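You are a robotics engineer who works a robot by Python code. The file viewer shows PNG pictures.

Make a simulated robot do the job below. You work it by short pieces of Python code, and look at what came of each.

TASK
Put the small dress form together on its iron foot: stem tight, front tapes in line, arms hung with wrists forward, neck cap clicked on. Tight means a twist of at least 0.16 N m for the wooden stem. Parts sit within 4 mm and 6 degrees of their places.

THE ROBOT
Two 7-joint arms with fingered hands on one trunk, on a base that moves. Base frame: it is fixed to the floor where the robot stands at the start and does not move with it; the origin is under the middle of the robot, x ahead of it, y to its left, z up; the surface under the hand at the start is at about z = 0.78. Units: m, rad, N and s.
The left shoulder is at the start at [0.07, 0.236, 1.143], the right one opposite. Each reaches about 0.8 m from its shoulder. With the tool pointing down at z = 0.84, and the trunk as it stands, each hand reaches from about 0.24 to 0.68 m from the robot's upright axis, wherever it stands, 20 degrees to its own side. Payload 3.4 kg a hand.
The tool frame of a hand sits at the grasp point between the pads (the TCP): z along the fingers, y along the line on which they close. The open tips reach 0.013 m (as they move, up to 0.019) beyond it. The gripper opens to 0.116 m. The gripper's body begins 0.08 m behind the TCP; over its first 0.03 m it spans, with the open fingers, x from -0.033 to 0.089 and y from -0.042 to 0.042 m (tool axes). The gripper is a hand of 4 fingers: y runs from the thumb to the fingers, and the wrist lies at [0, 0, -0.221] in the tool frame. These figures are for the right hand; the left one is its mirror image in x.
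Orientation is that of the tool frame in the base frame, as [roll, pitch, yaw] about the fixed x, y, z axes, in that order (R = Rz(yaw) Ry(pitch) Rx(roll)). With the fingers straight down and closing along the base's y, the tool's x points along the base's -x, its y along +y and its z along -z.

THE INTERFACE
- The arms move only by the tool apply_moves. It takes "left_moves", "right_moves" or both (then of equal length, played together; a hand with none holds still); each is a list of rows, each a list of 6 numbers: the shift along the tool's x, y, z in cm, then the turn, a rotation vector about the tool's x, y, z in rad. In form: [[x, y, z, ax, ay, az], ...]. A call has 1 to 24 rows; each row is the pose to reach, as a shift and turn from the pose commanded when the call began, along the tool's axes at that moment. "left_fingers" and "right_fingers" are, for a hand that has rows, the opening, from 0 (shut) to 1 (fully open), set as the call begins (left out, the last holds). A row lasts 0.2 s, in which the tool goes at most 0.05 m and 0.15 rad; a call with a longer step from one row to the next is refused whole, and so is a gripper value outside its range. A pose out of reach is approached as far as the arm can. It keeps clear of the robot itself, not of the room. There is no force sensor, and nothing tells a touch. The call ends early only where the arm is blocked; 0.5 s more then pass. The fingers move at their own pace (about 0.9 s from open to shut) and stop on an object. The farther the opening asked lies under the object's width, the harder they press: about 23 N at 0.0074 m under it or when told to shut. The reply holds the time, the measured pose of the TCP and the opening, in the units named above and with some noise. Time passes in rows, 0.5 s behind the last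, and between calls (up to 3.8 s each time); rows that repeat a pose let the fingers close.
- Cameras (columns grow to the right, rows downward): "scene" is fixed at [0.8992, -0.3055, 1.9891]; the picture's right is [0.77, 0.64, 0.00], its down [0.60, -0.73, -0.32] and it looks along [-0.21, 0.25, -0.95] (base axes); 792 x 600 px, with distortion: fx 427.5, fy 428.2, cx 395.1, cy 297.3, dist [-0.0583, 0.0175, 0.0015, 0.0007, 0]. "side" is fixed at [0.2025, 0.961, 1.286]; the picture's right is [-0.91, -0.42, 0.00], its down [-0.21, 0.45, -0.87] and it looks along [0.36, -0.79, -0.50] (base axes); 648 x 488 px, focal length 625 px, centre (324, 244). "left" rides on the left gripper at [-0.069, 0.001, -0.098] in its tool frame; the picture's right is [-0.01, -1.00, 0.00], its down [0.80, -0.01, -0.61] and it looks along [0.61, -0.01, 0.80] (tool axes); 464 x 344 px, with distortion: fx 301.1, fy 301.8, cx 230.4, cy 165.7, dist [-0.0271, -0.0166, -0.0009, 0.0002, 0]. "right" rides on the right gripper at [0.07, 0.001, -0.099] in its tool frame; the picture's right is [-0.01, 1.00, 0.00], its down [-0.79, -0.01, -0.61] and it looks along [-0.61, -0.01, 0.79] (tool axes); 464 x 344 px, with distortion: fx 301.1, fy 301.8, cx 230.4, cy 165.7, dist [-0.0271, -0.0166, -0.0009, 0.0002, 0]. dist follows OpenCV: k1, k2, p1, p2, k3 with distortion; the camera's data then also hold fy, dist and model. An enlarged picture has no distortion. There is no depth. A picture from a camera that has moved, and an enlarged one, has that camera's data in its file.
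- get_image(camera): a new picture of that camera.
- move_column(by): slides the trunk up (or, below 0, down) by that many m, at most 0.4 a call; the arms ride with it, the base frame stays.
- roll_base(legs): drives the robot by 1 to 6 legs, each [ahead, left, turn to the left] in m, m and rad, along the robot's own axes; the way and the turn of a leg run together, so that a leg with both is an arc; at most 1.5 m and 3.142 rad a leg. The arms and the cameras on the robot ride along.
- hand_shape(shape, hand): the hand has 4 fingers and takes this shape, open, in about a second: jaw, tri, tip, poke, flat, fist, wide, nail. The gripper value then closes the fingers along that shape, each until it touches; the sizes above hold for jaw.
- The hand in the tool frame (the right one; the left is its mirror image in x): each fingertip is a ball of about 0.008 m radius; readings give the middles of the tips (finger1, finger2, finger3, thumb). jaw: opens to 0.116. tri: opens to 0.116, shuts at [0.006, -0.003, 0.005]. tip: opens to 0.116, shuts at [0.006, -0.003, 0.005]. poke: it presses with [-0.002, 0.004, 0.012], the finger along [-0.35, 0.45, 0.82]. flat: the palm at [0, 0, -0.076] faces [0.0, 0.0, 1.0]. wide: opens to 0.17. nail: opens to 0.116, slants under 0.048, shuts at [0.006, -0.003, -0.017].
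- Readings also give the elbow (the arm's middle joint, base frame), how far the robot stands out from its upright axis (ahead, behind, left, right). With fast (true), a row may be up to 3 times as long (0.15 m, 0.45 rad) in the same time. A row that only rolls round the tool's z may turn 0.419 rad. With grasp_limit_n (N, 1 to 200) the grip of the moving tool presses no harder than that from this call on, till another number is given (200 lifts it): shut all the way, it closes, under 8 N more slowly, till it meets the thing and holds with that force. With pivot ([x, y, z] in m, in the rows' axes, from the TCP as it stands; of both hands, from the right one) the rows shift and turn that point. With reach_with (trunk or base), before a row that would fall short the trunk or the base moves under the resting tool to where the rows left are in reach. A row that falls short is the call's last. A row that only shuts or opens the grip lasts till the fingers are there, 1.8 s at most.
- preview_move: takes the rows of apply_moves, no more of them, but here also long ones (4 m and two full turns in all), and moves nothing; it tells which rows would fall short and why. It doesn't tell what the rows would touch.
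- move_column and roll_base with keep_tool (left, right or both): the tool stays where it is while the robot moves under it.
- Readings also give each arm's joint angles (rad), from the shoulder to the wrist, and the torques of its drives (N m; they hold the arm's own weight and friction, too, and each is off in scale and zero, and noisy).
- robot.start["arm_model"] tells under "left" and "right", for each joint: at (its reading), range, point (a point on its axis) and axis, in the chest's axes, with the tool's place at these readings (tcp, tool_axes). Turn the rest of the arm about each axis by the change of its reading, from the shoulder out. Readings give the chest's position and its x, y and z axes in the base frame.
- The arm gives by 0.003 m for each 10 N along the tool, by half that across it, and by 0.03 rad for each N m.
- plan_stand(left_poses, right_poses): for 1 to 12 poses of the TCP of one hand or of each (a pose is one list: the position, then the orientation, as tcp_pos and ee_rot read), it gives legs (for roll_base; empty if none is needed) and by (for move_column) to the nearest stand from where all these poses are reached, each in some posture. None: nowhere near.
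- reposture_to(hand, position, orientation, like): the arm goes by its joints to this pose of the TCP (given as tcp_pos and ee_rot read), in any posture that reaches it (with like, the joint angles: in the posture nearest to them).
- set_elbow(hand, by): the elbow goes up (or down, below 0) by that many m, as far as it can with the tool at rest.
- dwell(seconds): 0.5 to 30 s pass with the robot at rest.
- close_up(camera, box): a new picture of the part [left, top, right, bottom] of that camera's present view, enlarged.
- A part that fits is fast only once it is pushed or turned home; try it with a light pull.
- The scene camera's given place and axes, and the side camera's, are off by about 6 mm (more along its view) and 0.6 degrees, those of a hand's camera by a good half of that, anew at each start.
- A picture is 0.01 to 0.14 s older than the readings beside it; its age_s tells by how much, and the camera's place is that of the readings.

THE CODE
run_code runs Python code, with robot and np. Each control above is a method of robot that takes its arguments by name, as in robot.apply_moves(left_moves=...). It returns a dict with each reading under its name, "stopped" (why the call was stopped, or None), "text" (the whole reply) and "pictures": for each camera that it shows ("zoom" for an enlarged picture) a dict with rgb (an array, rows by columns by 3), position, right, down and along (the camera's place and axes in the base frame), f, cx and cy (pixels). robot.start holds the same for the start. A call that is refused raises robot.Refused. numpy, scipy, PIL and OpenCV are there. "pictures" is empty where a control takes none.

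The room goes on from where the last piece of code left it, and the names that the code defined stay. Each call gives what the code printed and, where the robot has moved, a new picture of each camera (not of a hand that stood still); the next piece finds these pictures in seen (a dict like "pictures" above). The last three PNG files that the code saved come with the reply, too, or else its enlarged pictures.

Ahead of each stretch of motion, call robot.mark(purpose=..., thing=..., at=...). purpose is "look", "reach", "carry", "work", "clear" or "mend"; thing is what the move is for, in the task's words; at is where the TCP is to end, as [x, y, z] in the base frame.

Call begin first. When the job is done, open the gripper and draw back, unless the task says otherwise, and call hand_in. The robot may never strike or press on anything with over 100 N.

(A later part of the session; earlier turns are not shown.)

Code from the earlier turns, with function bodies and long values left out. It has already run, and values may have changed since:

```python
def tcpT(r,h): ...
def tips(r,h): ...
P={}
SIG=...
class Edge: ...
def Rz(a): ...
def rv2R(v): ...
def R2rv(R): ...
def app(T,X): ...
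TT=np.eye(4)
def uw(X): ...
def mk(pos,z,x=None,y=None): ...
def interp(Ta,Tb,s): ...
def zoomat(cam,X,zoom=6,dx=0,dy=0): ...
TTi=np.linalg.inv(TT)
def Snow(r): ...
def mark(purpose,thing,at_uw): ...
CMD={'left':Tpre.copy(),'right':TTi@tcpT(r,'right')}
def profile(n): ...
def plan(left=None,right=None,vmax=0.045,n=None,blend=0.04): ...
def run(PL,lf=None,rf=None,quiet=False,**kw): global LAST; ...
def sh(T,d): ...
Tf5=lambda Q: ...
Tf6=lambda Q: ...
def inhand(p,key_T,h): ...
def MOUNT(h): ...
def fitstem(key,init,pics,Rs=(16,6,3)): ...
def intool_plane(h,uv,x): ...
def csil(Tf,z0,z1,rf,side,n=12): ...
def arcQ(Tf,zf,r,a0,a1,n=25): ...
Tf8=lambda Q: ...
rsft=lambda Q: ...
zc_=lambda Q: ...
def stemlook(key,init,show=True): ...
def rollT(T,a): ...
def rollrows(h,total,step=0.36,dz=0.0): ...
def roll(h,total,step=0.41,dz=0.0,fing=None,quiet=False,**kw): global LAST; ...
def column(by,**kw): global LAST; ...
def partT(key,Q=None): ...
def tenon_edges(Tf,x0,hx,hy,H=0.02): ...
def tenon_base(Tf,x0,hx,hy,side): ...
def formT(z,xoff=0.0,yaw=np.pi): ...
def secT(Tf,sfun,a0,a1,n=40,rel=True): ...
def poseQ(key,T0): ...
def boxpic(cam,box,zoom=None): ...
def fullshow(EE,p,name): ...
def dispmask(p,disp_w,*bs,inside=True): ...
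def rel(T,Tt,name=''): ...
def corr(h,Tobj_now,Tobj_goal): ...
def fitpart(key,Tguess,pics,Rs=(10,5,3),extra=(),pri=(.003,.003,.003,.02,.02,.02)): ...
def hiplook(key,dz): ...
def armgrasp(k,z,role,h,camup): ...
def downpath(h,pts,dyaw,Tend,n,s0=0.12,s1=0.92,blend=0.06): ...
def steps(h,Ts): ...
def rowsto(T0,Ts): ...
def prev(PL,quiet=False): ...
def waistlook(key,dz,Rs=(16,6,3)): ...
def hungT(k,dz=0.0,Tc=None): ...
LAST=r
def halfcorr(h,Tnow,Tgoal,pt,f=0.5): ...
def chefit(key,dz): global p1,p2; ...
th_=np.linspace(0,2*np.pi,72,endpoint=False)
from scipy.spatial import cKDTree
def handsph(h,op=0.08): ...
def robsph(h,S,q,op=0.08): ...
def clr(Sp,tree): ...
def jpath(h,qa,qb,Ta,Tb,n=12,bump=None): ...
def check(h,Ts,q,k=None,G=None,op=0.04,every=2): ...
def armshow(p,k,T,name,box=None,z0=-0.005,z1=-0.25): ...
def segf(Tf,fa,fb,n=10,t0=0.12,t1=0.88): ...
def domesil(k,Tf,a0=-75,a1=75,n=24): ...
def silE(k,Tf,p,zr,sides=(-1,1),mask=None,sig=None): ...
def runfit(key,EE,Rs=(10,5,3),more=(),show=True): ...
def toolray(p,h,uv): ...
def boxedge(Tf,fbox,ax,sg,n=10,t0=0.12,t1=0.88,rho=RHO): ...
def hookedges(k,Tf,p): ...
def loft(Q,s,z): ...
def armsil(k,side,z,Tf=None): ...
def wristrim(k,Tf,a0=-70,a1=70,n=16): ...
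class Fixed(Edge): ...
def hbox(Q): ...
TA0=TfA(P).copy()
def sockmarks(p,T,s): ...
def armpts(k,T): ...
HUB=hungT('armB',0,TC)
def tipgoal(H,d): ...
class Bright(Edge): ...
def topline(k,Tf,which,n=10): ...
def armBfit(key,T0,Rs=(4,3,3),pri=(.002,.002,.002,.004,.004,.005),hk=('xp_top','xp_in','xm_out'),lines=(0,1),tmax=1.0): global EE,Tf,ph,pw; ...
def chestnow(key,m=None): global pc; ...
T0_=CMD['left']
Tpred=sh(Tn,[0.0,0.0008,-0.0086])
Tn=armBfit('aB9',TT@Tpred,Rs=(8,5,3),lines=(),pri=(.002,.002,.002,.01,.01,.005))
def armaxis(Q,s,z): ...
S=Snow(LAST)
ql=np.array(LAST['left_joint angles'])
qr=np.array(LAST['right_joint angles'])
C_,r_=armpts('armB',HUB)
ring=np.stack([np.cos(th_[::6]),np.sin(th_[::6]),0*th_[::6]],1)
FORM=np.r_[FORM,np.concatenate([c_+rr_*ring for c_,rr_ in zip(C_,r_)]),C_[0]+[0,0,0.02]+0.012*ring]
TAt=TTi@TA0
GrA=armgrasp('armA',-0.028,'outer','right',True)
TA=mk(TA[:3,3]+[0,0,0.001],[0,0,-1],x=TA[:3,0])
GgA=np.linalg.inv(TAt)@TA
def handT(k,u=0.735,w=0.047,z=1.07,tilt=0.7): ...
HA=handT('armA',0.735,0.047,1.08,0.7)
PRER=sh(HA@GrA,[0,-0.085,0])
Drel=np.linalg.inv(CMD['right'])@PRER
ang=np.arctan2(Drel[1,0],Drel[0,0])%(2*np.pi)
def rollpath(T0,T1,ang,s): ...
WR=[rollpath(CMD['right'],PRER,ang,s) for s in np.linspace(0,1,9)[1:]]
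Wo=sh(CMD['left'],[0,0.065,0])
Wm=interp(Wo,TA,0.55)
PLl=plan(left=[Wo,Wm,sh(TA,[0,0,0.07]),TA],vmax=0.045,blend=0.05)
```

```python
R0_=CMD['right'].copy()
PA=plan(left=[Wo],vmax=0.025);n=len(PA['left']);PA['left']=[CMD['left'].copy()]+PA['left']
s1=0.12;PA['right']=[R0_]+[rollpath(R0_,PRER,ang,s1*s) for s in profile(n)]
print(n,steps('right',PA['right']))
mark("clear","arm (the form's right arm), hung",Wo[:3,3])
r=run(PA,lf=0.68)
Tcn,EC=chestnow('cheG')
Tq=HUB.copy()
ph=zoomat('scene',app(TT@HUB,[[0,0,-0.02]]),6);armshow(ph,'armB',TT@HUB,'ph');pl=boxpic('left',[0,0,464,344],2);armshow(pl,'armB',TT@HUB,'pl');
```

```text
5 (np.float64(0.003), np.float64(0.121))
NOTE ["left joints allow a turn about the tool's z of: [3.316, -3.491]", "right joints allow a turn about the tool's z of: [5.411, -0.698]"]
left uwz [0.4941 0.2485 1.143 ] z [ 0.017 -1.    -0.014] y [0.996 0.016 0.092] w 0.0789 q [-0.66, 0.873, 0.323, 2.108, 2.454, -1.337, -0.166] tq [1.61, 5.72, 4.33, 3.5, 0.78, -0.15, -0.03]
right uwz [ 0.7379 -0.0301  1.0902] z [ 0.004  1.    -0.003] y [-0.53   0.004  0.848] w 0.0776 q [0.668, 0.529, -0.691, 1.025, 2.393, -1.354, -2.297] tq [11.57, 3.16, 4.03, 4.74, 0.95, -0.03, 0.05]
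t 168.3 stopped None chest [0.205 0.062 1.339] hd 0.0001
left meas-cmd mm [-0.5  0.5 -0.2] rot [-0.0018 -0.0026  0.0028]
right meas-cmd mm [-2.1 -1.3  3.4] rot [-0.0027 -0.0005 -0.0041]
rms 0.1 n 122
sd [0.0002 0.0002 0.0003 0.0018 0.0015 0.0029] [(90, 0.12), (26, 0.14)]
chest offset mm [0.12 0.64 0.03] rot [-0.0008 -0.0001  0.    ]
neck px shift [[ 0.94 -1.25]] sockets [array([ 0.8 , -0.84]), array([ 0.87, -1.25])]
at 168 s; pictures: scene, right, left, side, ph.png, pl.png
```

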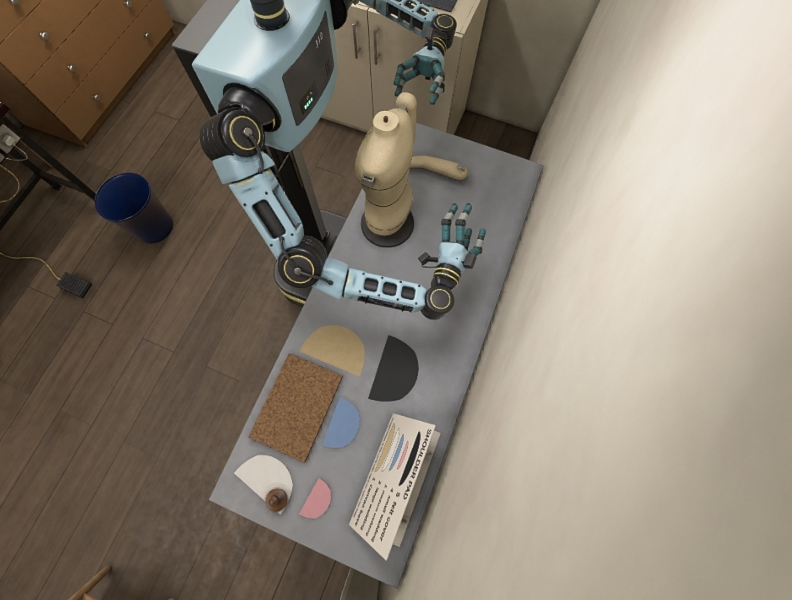

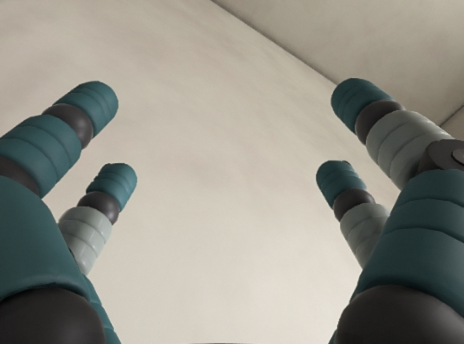

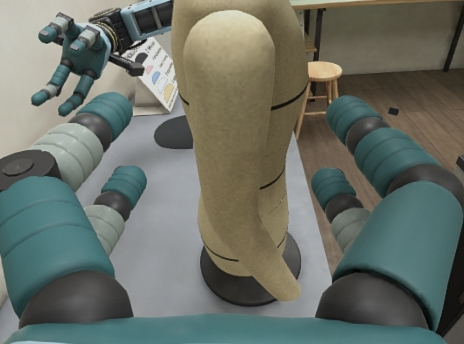

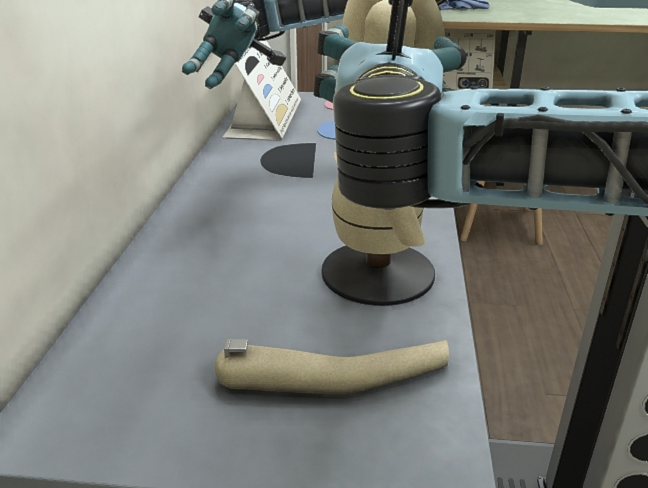

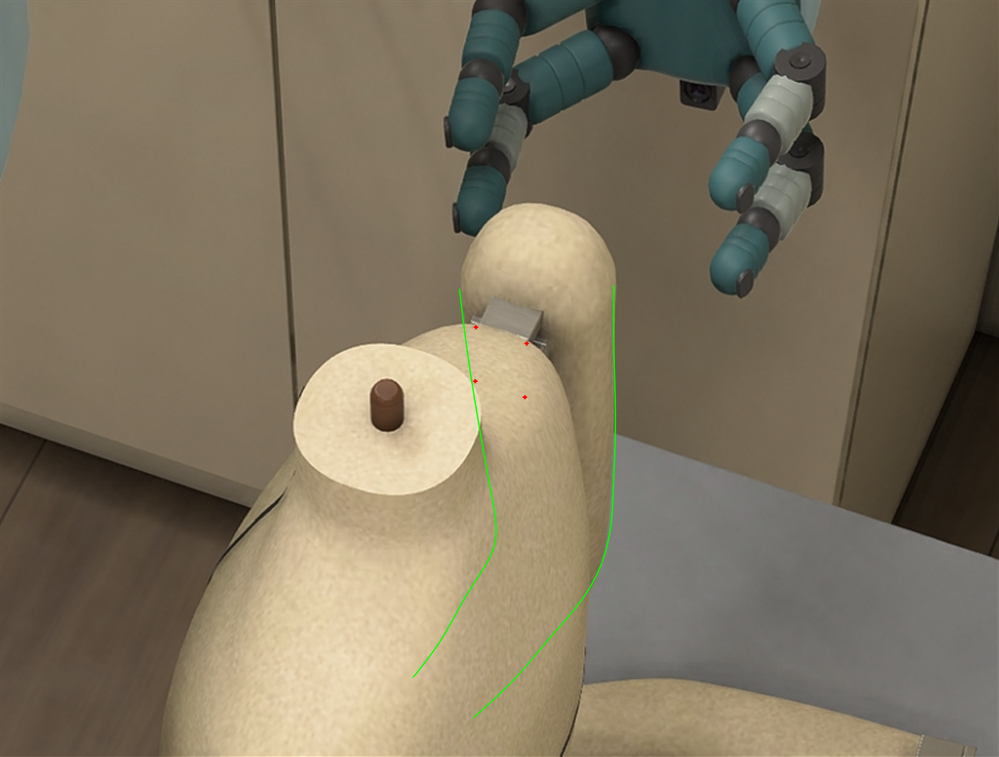

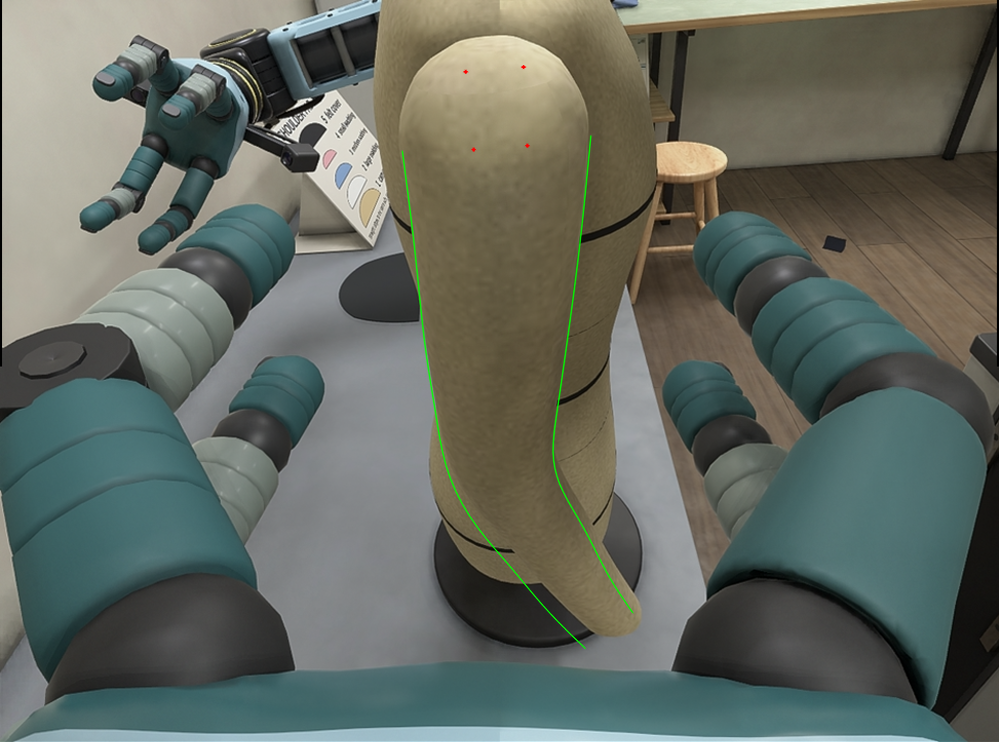

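```python
TAc=sh(TA,[0.0005,-0.0005,0.0])
PB=plan(left=[Wm,sh(TAc,[0,0,0.07]),TAc],vmax=0.04,blend=0.05,n=22);n=len(PB['left'])
PB['right']=[rollpath(R0_,PRER,ang,s1+(1-s1)*s) for s in profile(n)]
print(n,steps('left',PB['left']),steps('right',PB['right']))
if prev(PB):
    mark("reach","arm (the form's left arm)",TAc[:3,3])
    r=run(PB)
    pl=boxpic('left',[0,0,464,344],2);armshow(pl,'armA',TA0,'pl',z1=-0.15)
    print(np.round(app(np.linalg.inv(TA0),tips(r,'left')),4))
```

```text
22 (np.float64(0.034), np.float64(0.111)) (np.float64(0.003), np.float64(0.139))
every row is in reach
NOTE ["left joints allow a turn about the tool's z of: [2.443, -4.363]", "right joints allow a turn about the tool's z of: [2.618, -3.665]"]
left uwz [0.5544 0.2983 0.8005] z [-0.001 -0.001 -1.   ] y [ 0.022 -1.     0.001] w 0.0789 q [0.185, 0.768, -0.857, 1.709, 0.661, -1.271, -0.826] tq [6.29, 3.49, 3.96, 3.48, 0.03, -0.18, -0.07]
right uwz [ 0.7746 -0.0382  1.1399] z [0.003 1.    0.002] y [ 0.809 -0.001 -0.587] w 0.0776 q [0.86, 0.529, -0.799, 0.916, 2.485, -1.382, 0.511] tq [13.21, 2.62, 4.0, 4.34, 0.92, -0.06, -0.01]
t 173.8 stopped None chest [0.205 0.062 1.338] hd 0.0001
left meas-cmd mm [-3.2 -2.9  1.1] rot [-0.0006  0.001  -0.0022]
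right meas-cmd mm [-1.4 -2.9  2.9] rot [ 0.0016  0.001  -0.0027]
[[ 0.0413  0.0362 -0.1223]
 [ 0.0462  0.0371 -0.085 ]
 [-0.05    0.0368 -0.078 ]
 [-0.0535  0.0356 -0.115 ]]
at 174 s; pictures: scene, right, left, side, pl.png
```

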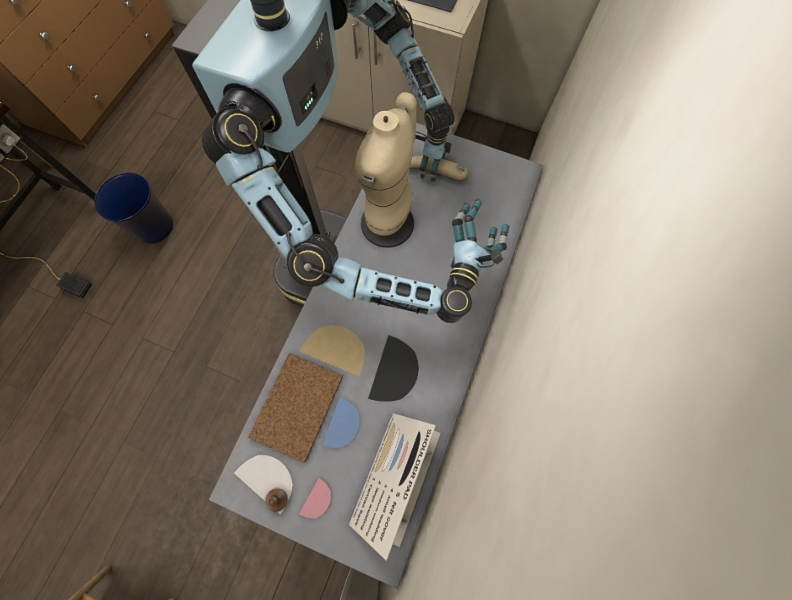

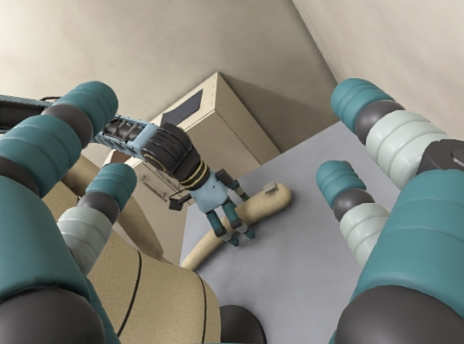

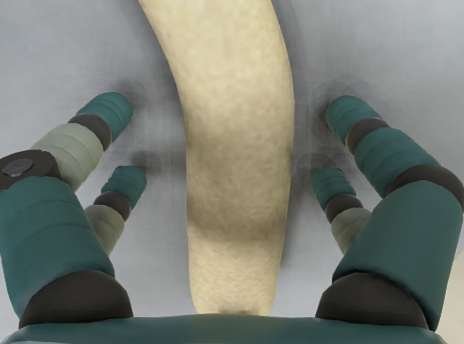

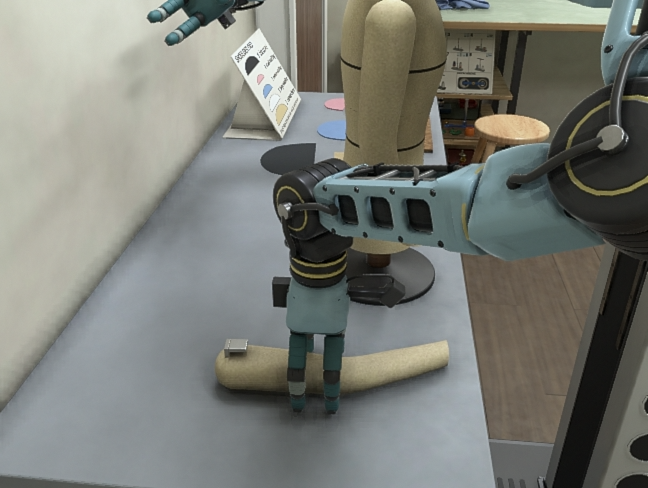

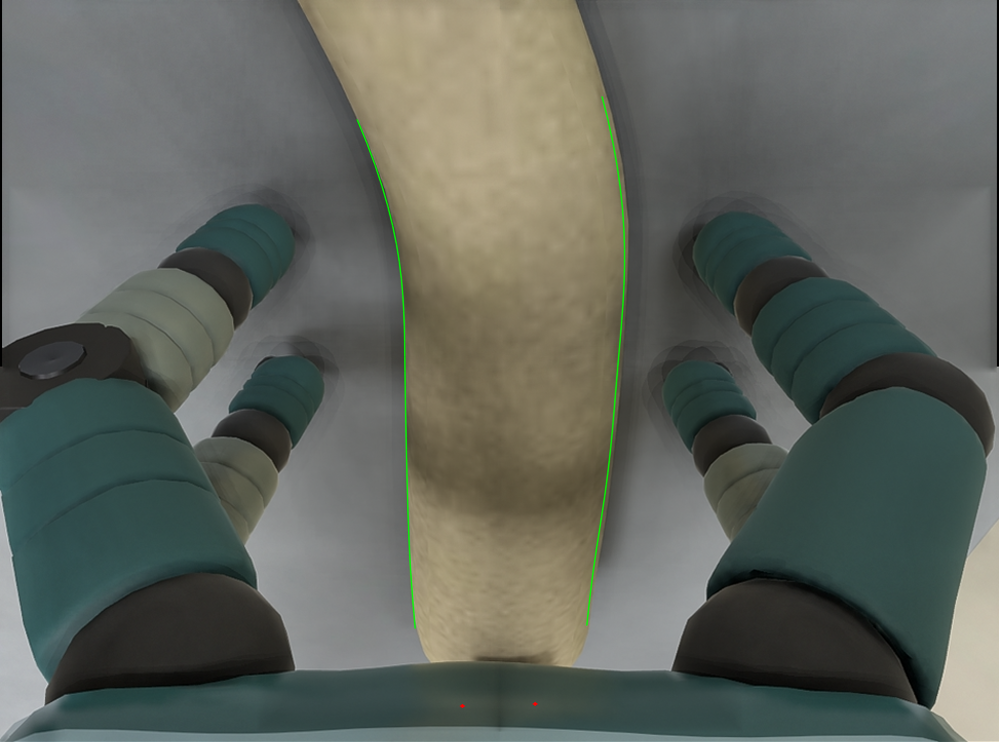

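```python
Tc=sh(CMD['left'],[0.002,0.004,0.0003])
r=run({'left':[Tc,Tc.copy(),Tc.copy()]},lf=0.27)
print(r['left_fingertips'])
pl=boxpic('left',[0,0,464,344],2);armshow(pl,'armA',TA0,'pl',z1=-0.15)
S=Snow(LAST);Si=np.linalg.inv(S);ql=np.array(LAST['left_joint angles'])
THO=HA@GgA
Wm=interp(sh(CMD['left'],[0,0,0.06]),THO,0.6);Wm[:3,3]=[0.745,0.26,1.0]
Wn=interp(sh(CMD['left'],[0,0,0.06]),THO,0.15);Wn[:3,3]=[0.63,0.305,0.88]
PL=plan(left=[sh(CMD['left'],[0.005,0,0.04]),Wn,Wm,THO],vmax=0.04,blend=0.08);print(len(PL['left']),steps('left',PL['left']))
check('left',PL['left'],ql,'armA',GgA,every=1)
ok=prev(PL)
```

```text
NOTE ["left joints allow a turn about the tool's z of: [2.443, -4.363]"]
left uwz [0.5579 0.3033 0.7985] z [-0.001 -0.001 -1.   ] y [ 0.022 -1.     0.001] w 0.0383 q [0.19, 0.773, -0.852, 1.698, 0.672, -1.264, -0.84] tq [5.9, 3.74, 3.95, 3.97, -0.03, -0.1, -0.04]
right uwz [ 0.7746 -0.0381  1.1398] z [0.003 1.    0.002] y [ 0.809 -0.001 -0.587] w 0.0776 q [0.86, 0.529, -0.799, 0.916, 2.485, -1.382, 0.511] tq [13.18, 2.8, 4.07, 4.33, 0.93, -0.06, -0.02]
t 175.1 stopped None chest [0.205 0.062 1.338] hd 0.0001
left meas-cmd mm [-1.6 -1.8 -1.2] rot [-0.0006  0.001  -0.0022]
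[[-0.0184, 0.0259, 0.0044], [0.019, 0.0267, 0.0036], [0.0196, -0.0267, 0.0039], [-0.0179, -0.0247, 0.0033]]
18 (np.float64(0.038), np.float64(0.119))
0 [0.561 0.305 0.814] [ 0.2   0.8  -0.84  1.74  0.69 -1.3  -0.83] [0.052, 19.0, 0.279, 0.022] [0.102, 27.0, 0.218, 0.012] 
1 [0.573 0.305 0.844] [ 0.22  0.84 -0.8   1.81  0.75 -1.34 -0.85] [0.061, 19.0, 0.27, 0.051] [0.076, 28.0, 0.206, 0.042] 
2 [0.602 0.305 0.863] [ 0.25  0.87 -0.75  1.79  0.87 -1.27 -0.98] [0.089, 19.0, 0.252, 0.066] [0.061, 29.0, 0.178, 0.059] 
3 [0.627 0.303 0.881] [ 0.27  0.88 -0.7   1.76  0.99 -1.21 -1.12] [0.115, 19.0, 0.235, 0.08] [0.055, 29.0, 0.153, 0.074] 
4 [0.648 0.298 0.898] [ 0.29  0.89 -0.66  1.72  1.11 -1.16 -1.25] [0.124, 6.0, 0.219, 0.095] [0.053, 29.0, 0.134, 0.088] 
5 [0.665 0.291 0.916] [ 0.3   0.88 -0.62  1.69  1.23 -1.13 -1.39] [0.129, 6.0, 0.2, 0.11] [0.056, 29.0, 0.119, 0.101] 
6 [0.682 0.285 0.934] [ 0.32  0.87 -0.58  1.63  1.35 -1.11 -1.53] [0.135, 6.0, 0.181, 0.125] [0.062, 29.0, 0.104, 0.114] 
7 [0.699 0.278 0.952] [ 0.35  0.83 -0.54  1.56  1.47 -1.12 -1.68] [0.144, 6.0, 0.162, 0.14] [0.069, 29.0, 0.089, 0.126] 
8 [0.716 0.271 0.969] [ 0.39  0.79 -0.51  1.48  1.57 -1.15 -1.83] [0.154, 6.0, 0.143, 0.155] [0.076, 29.0, 0.075, 0.137] 
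9 [0.729 0.259 0.986] [ 0.43  0.73 -0.48  1.4   1.66 -1.18 -1.95] [0.161, 6.0, 0.127, 0.17] [0.08, 29.0, 0.065, 0.148] 
10 [0.738 0.239 1.002] [ 0.45  0.67 -0.46  1.34  1.73 -1.21 -2.05] [0.162, 6.0, 0.116, 0.184] [0.079, 29.0, 0.059, 0.157] 
11 [0.742 0.213 1.017] [ 0.47  0.61 -0.44  1.31  1.78 -1.22 -2.14] [0.16, 6.0, 0.109, 0.198] [0.075, 29.0, 0.059, 0.164] 
12 [0.741 0.179 1.03 ] [ 0.48  0.54 -0.44  1.29  1.83 -1.23 -2.21] [0.153, 6.0, 0.106, 0.21] [0.071, 29.0, 0.063, 0.171] 
13 [0.74  0.144 1.044] [ 0.48  0.46 -0.44  1.26  1.87 -1.23 -2.29] [0.133, 24.0, 0.104, 0.218] [0.053, 29.0, 0.069, 0.178] 
14 [0.738 0.109 1.057] [ 0.5   0.37 -0.44  1.21  1.91 -1.25 -2.38] [0.109, 24.0, 0.103, 0.222] [0.039, 29.0, 0.074, 0.184] 
15 [0.736 0.076 1.07 ] [ 0.53  0.28 -0.44  1.14  1.94 -1.27 -2.47] [0.085, 24.0, 0.102, 0.223] [0.034, 29.0, 0.079, 0.19] 
16 [0.735 0.056 1.077] [ 0.55  0.22 -0.44  1.08  1.96 -1.29 -2.53] [0.071, 24.0, 0.101, 0.223] [0.034, 29.0, 0.082, 0.194] 
17 [0.735 0.048 1.08 ] [ 0.56  0.2  -0.44  1.06  1.97 -1.29 -2.56] [0.065, 24.0, 0.101, 0.224] [0.035, 29.0, 0.083, 0.196] 
every row is in reach
at 175 s; pictures: scene, left, side, pl.png
```

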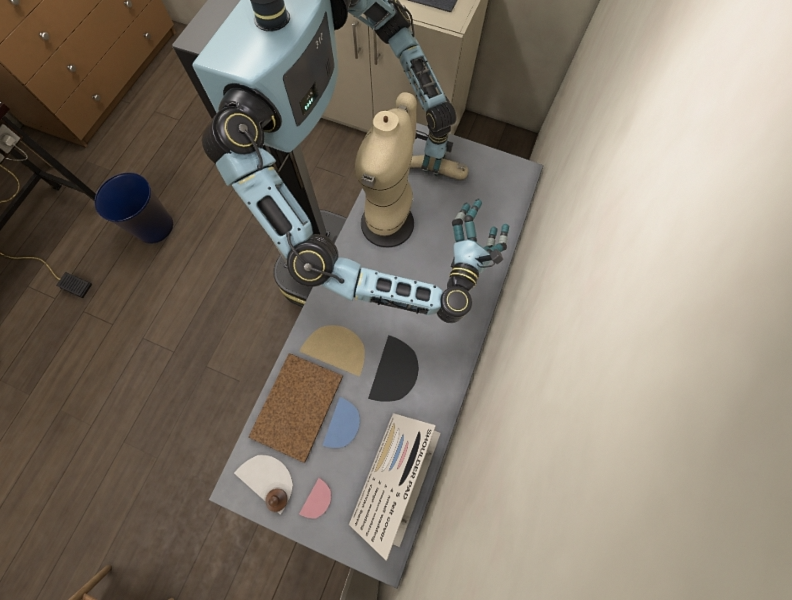

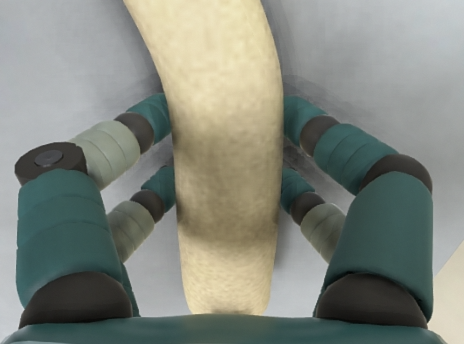

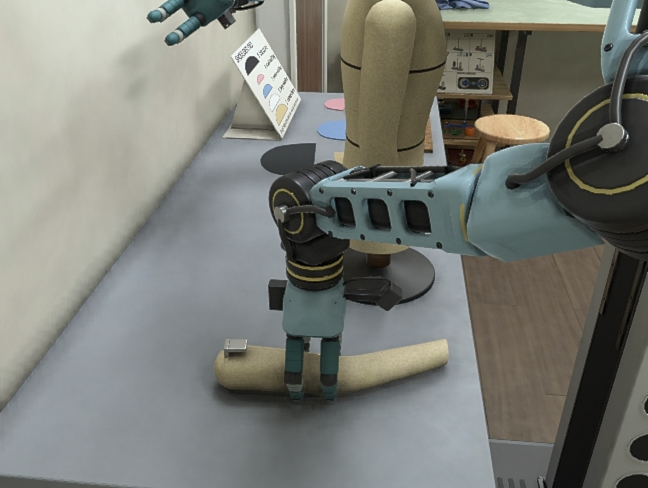

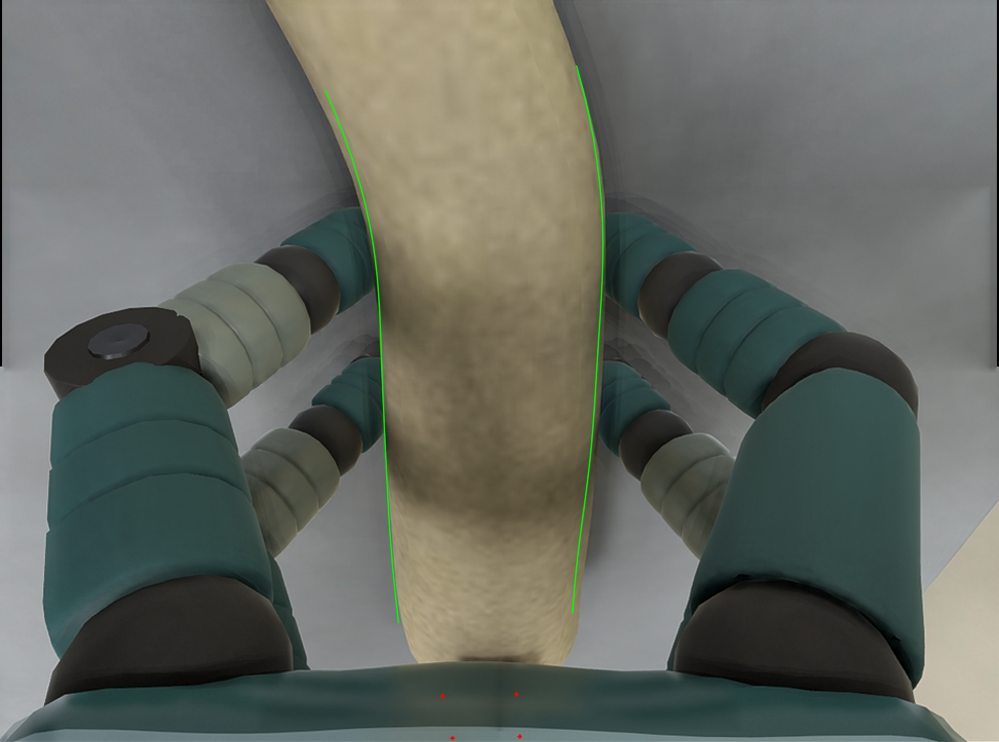

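```python
mark("carry","arm (the form's left arm)",THO[:3,3])
r=run(PL)
print(r['left_fingertips'],np.round(uw(r['left_elbow']),3))
pl=boxpic('left',[0,0,464,344],2);pr=boxpic('right',[0,0,464,344],2);ps=boxpic('scene',[400,150,540,240],6)
Tg=tcpT(r,'left')@np.linalg.inv(GgA)
armshow(pl,'armA',Tg,'pl',z1=-0.15);armshow(pr,'armA',Tg,'pr');armshow(ps,'armA',Tg,'ps');
```

```text
NOTE ["left joints allow a turn about the tool's z of: [0.349, -5.76]"]
left uwz [0.7339 0.0469 1.0794] z [ 0.006 -1.    -0.004] y [-0.806 -0.007  0.591] w 0.0383 q [0.546, 0.176, -0.405, 1.07, 1.925, -1.307, -2.546] tq [11.02, -0.07, 2.75, 5.06, 0.95, -0.16, -0.06]
right uwz [ 0.775  -0.0389  1.1395] z [0.003 1.    0.002] y [ 0.81  -0.001 -0.586] w 0.0776 q [0.857, 0.532, -0.798, 0.923, 2.485, -1.381, 0.511] tq [13.37, 2.27, 4.04, 4.22, 0.93, -0.06, -0.02]
t 179.7 stopped None chest [0.206 0.061 1.337] hd 0.0001
left meas-cmd mm [-1.1 -1.1 -0.6] rot [ 0.0029  0.0002 -0.0002]
[[-0.0184, 0.0259, 0.0044], [0.019, 0.0267, 0.0036], [0.0186, -0.0259, 0.0043], [-0.0179, -0.0247, 0.0033]] [0.437 0.332 1.12 ]
at 180 s; pictures: scene, left, side, pl.png, pr.png, ps.png
```

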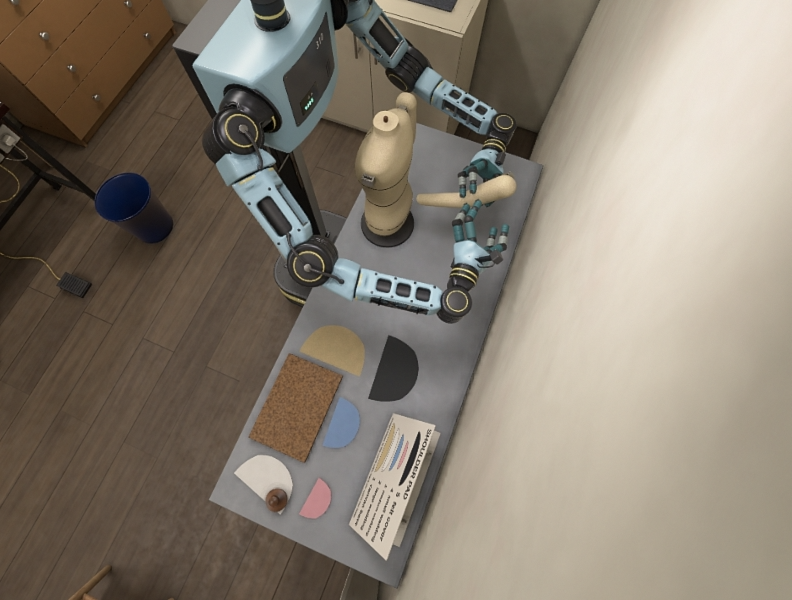

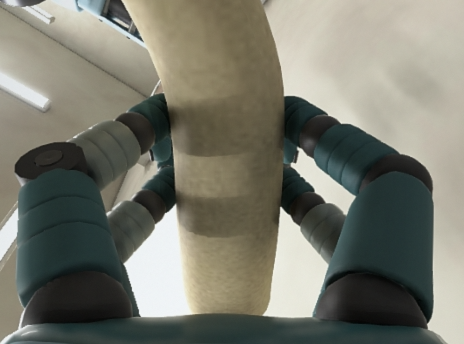

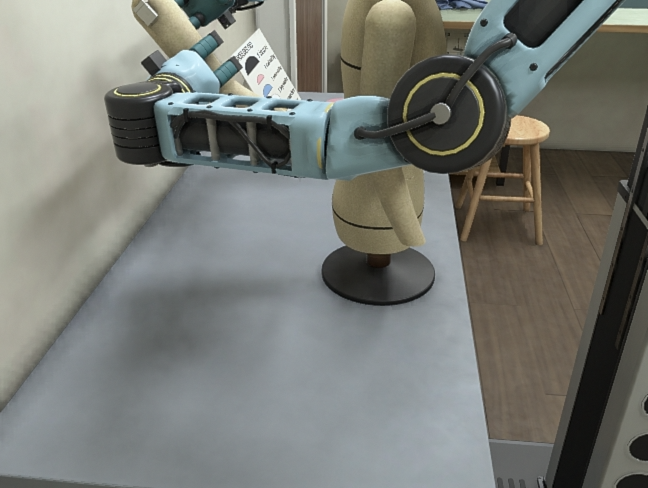

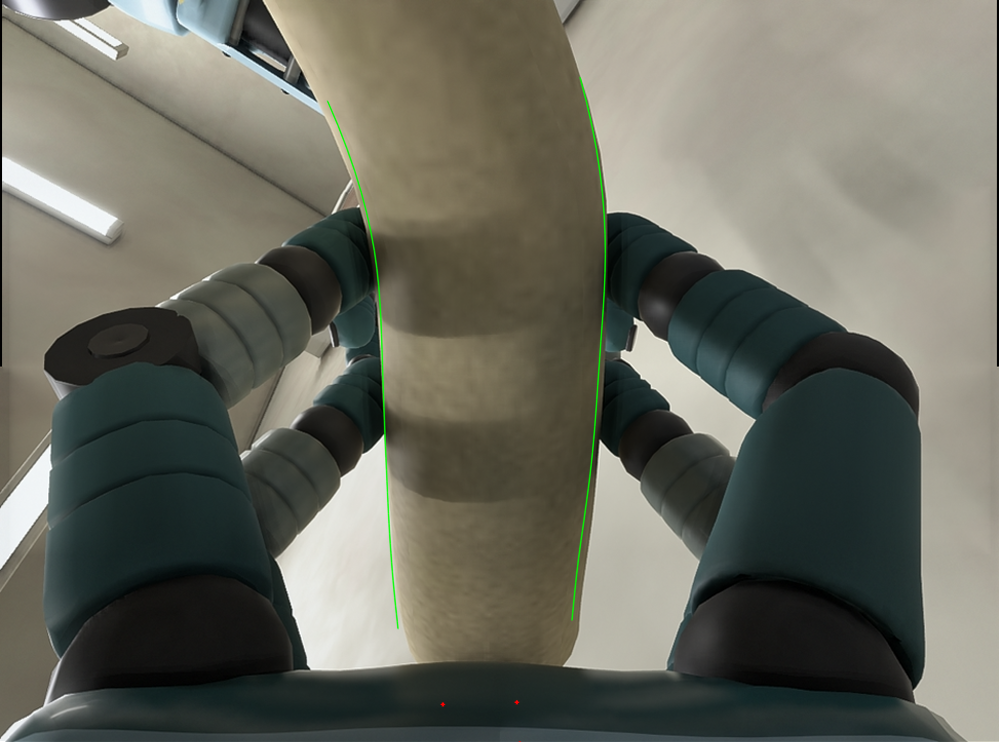

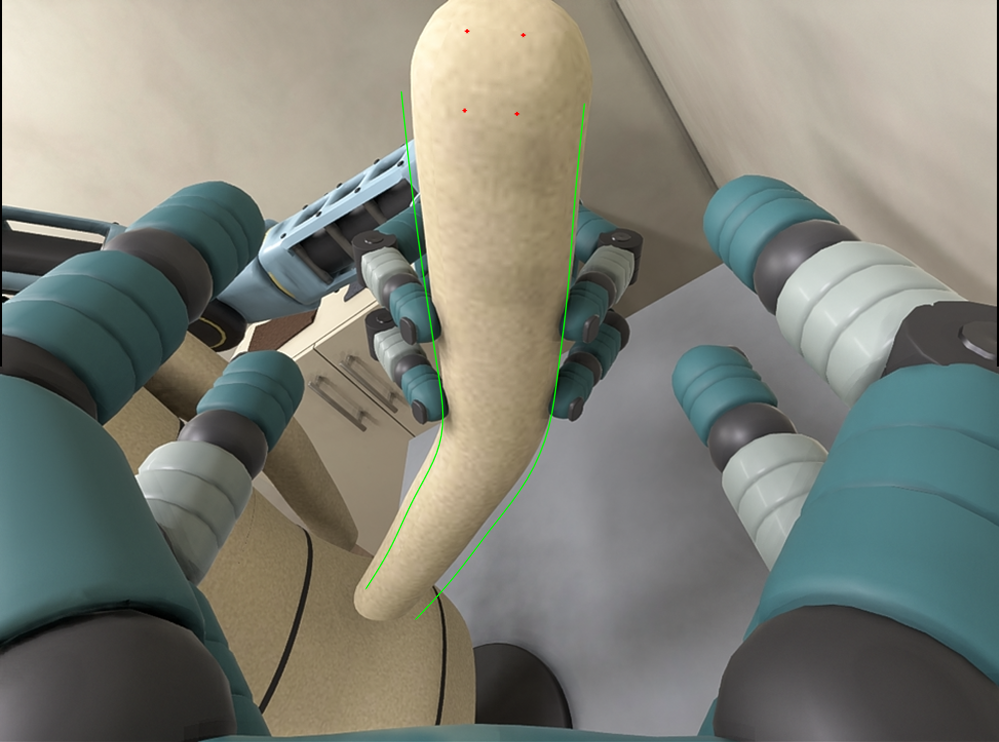

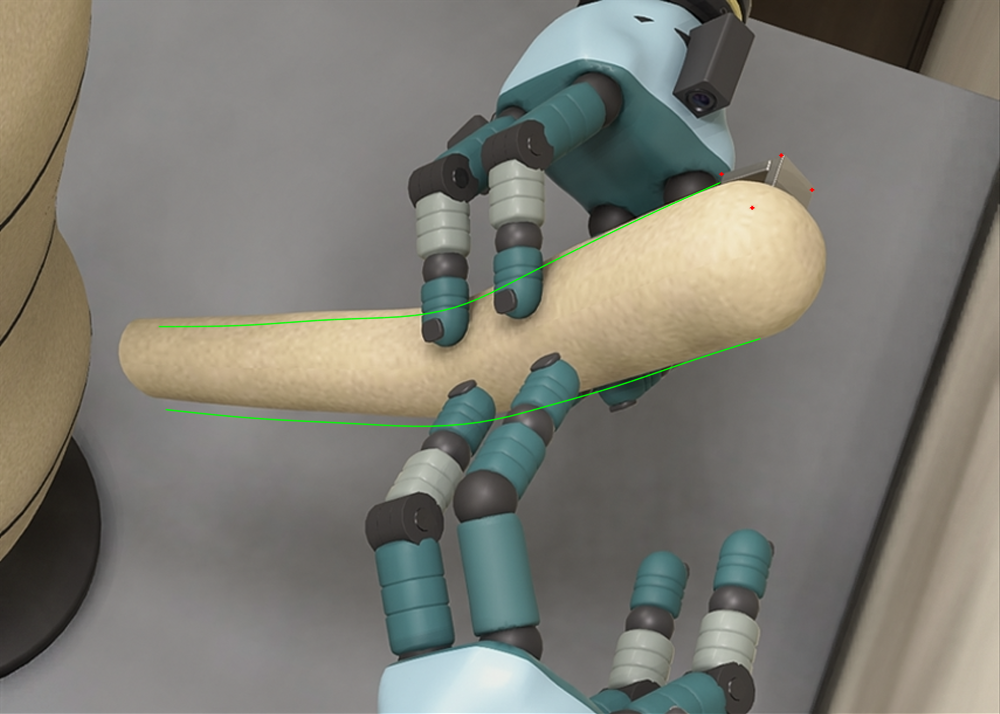

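```python
pw=zoomat('side',app(Tg,[[0,0.02,-0.03]]),6)
T0=Tg.copy();T0[:3,:3]=TT[:3,:3]@rv2R([0,0.025,0])@TT[:3,:3].T@T0[:3,:3];T0[:3,3]+=TT[:3,:3]@[0.002,0.002,-0.001]
Tf=poseQ('aA2',T0);SIG['aA2']=[.003]*3+[.03]*3
for p_ in(pl,pr): SIG[p_['key']]=[.002]*3+[.003]*3
EE=silE('armA',Tf,pl,[(-0.004,-0.15)])+silE('armA',Tf,pr,[(-0.004,-0.06),(-0.14,-0.25)])+[Edge(pr,wristrim('armA',Tf),sig=2.5)]
EE+=silE('armA',Tf,ps,[(-0.02,-0.25)],mask=dispmask(ps,1000,(410,230,550,350),(420,370,680,450),inside=False))+[Edge(ps,wristrim('armA',Tf))]
runfit('aA2',EE,Rs=(16,10,6),show=False)
EE+=silE('armA',Tf,pw,[(-0.01,-0.06)])+[Edge(pw,f,sig=1.0) for f in hookedges('armA',Tf,pw).values()]
SD=runfit('aA2',EE,Rs=(8,5,4,3))
rel(Tf(P),HA);print(np.round(np.linalg.inv(Tf(P))@tcpT(LAST,'left'),4));print(P[pl['key']],P[pr['key']])
fullshow(EE,pr,'pr');fullshow(EE,pw,'pw');fullshow(EE,ps,'ps')
Th=inhand(pr,Tf(P),'right');D=Th@GrA;print('by hand camera',np.round(D[:3,3],4),np.round(R2rv(D[:3,:3]),4))
D2=np.linalg.inv(tcpT(LAST,'right'))@Tf(P)@GrA;print('by readings',np.round(D2[:3,3],4),np.round(R2rv(D2[:3,:3]),4))
s_=pr['rgb'].shape[1]/999
for uv in((264,222),(704,215),(304,382),(672,378)):
    o,v=toolray(pr,'right',np.array(uv)*s_);t=(0.0045-o[2])/v[2];print(np.round(o+v*t,4))
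```

```text
rms 0.56 n 336
sd [0.0001 0.0001 0.0001 0.0023 0.0017 0.0027] [(36, 0.6), (35, 0.9), (13, 0.7), (13, 0.5), (27, 0.9), (27, 0.7), (15, 1.4), (40, 1.1), (32, 0.7), (16, 1.0), (12, 1.8), (9, 1.9), (10, 0.1), (10, 0.4), (4, 0.4), (9, 0.7), (10, 0.8)]
 offset mm [ 0.02  1.47 -2.14] rot [0.0201 0.0164 0.0091]
[[ 0.0834  0.9964  0.0127 -0.006 ]
 [-0.011  -0.0119  0.9999  0.0367]
 [ 0.9965 -0.0835  0.01   -0.0971]
 [ 0.      0.      0.      1.    ]]
[ 0.0006  0.0005 -0.0002  0.0007  0.0008 -0.0015] [ 0.0001  0.0033  0.0031  0.0023 -0.0001  0.0007]
by hand camera [0.0008 0.0006 0.0916] [0.0215 0.011  0.0175]
by readings [-0.0038  0.0035  0.0903] [0.0201 0.0074 0.0175]
[ 0.0211 -0.0406  0.0045]
[0.0215 0.0353 0.0045]
[-0.0149 -0.0409  0.0045]
[-0.0148  0.0357  0.0045]
at 180 s; pictures: pr.png, pw.png, ps.png
```

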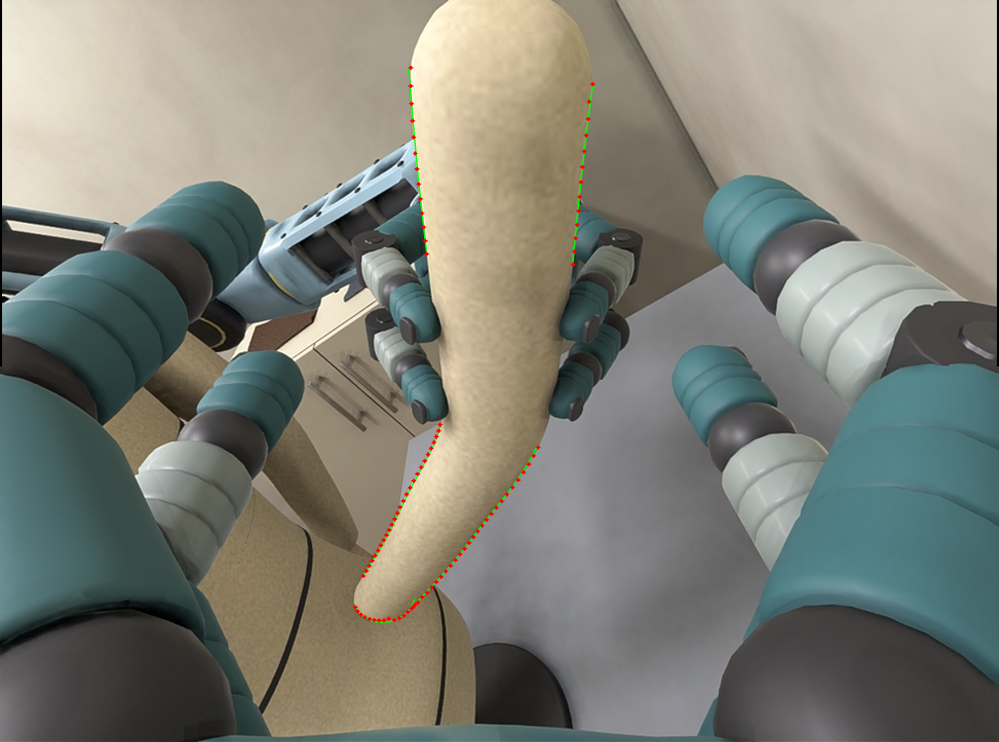

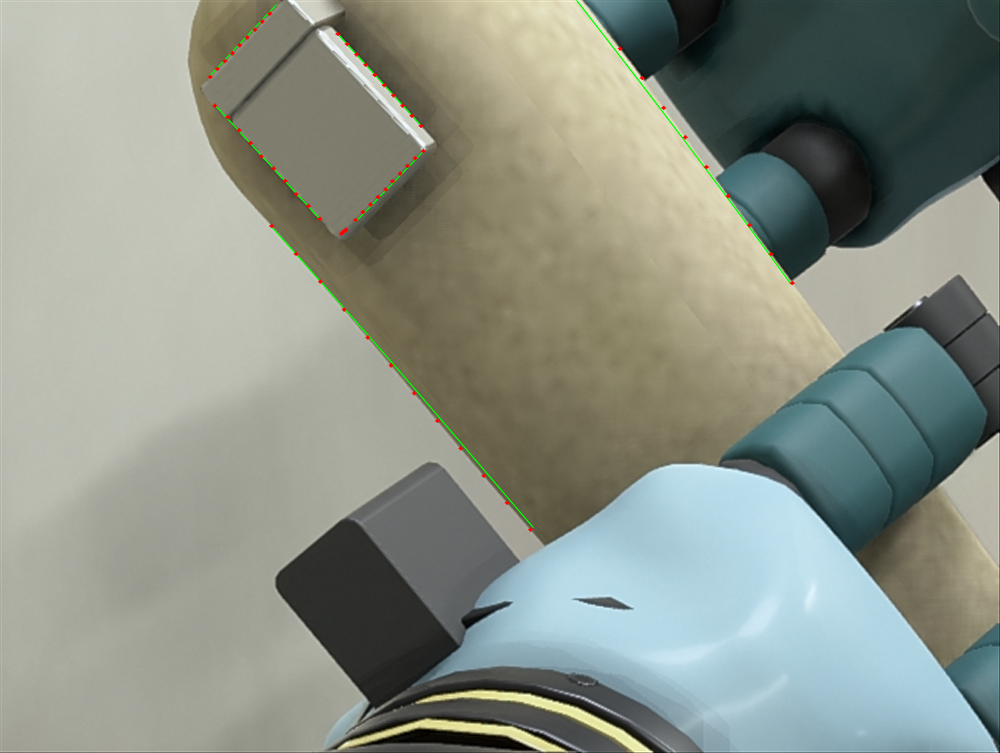

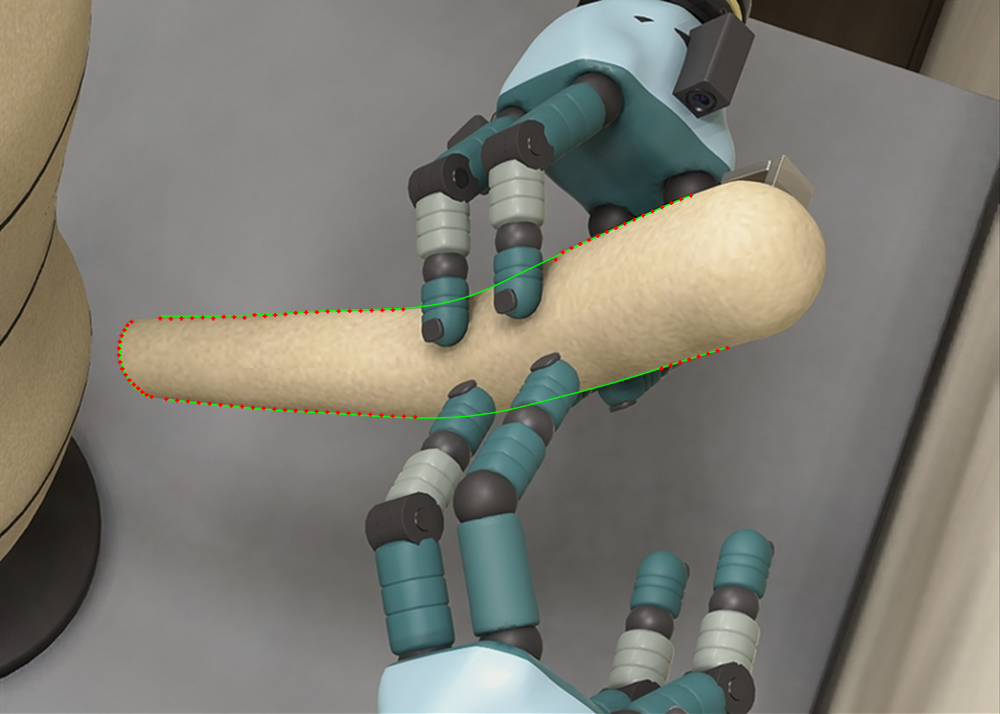

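```python
Dm=np.eye(4);Dm[:3,:3]=rv2R([0.02,0.008,0.0175]);Dm[:3,3]=[-0.003,0.0033,0.0875]
TG=CMD['right']@Dm
PL=plan(right=[TG],vmax=0.025);print(len(PL['right']))
if prev(PL):
    mark("reach","arm (the form's left arm), hand-over",TG[:3,3])
    r=run(PL)
    pr=boxpic('right',[0,0,464,344],2);ps=boxpic('scene',[400,150,540,240],6)
    armshow(pr,'armA',Tf(P),'pr');armshow(ps,'armA',Tf(P),'ps')
    print(np.round(app(np.linalg.inv(Tf(P)),tips(r,'right')),4))
```

```text
6
every row is in reach
NOTE ["right joints allow a turn about the tool's z of: [2.618, -3.665]"]
left uwz [0.7345 0.0472 1.0778] z [ 0.007 -1.    -0.004] y [-0.806 -0.008  0.591] w 0.0383 q [0.546, 0.178, -0.403, 1.068, 1.925, -1.309, -2.548] tq [11.64, -0.62, 2.56, 5.35, 0.93, -0.12, -0.01]
right uwz [0.7757 0.0499 1.1356] z [-0.007  1.     0.017] y [ 0.801  0.016 -0.598] w 0.0776 q [0.855, 0.37, -0.817, 0.934, 2.417, -1.239, 0.538] tq [13.23, 1.34, 3.82, 4.78, 0.84, 0.02, 0.04]
t 182.2 stopped None chest [0.206 0.062 1.337] hd 0.0001
right meas-cmd mm [-1.2 -2.3  2.9] rot [-0.001  -0.0027 -0.0043]
[[-0.0458  0.0281 -0.0044]
 [-0.0502  0.0281 -0.0424]
 [ 0.0461  0.0277 -0.0497]
 [ 0.0481  0.0285 -0.0115]]
at 182 s; pictures: scene, right, side, pr.png, ps.png
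```

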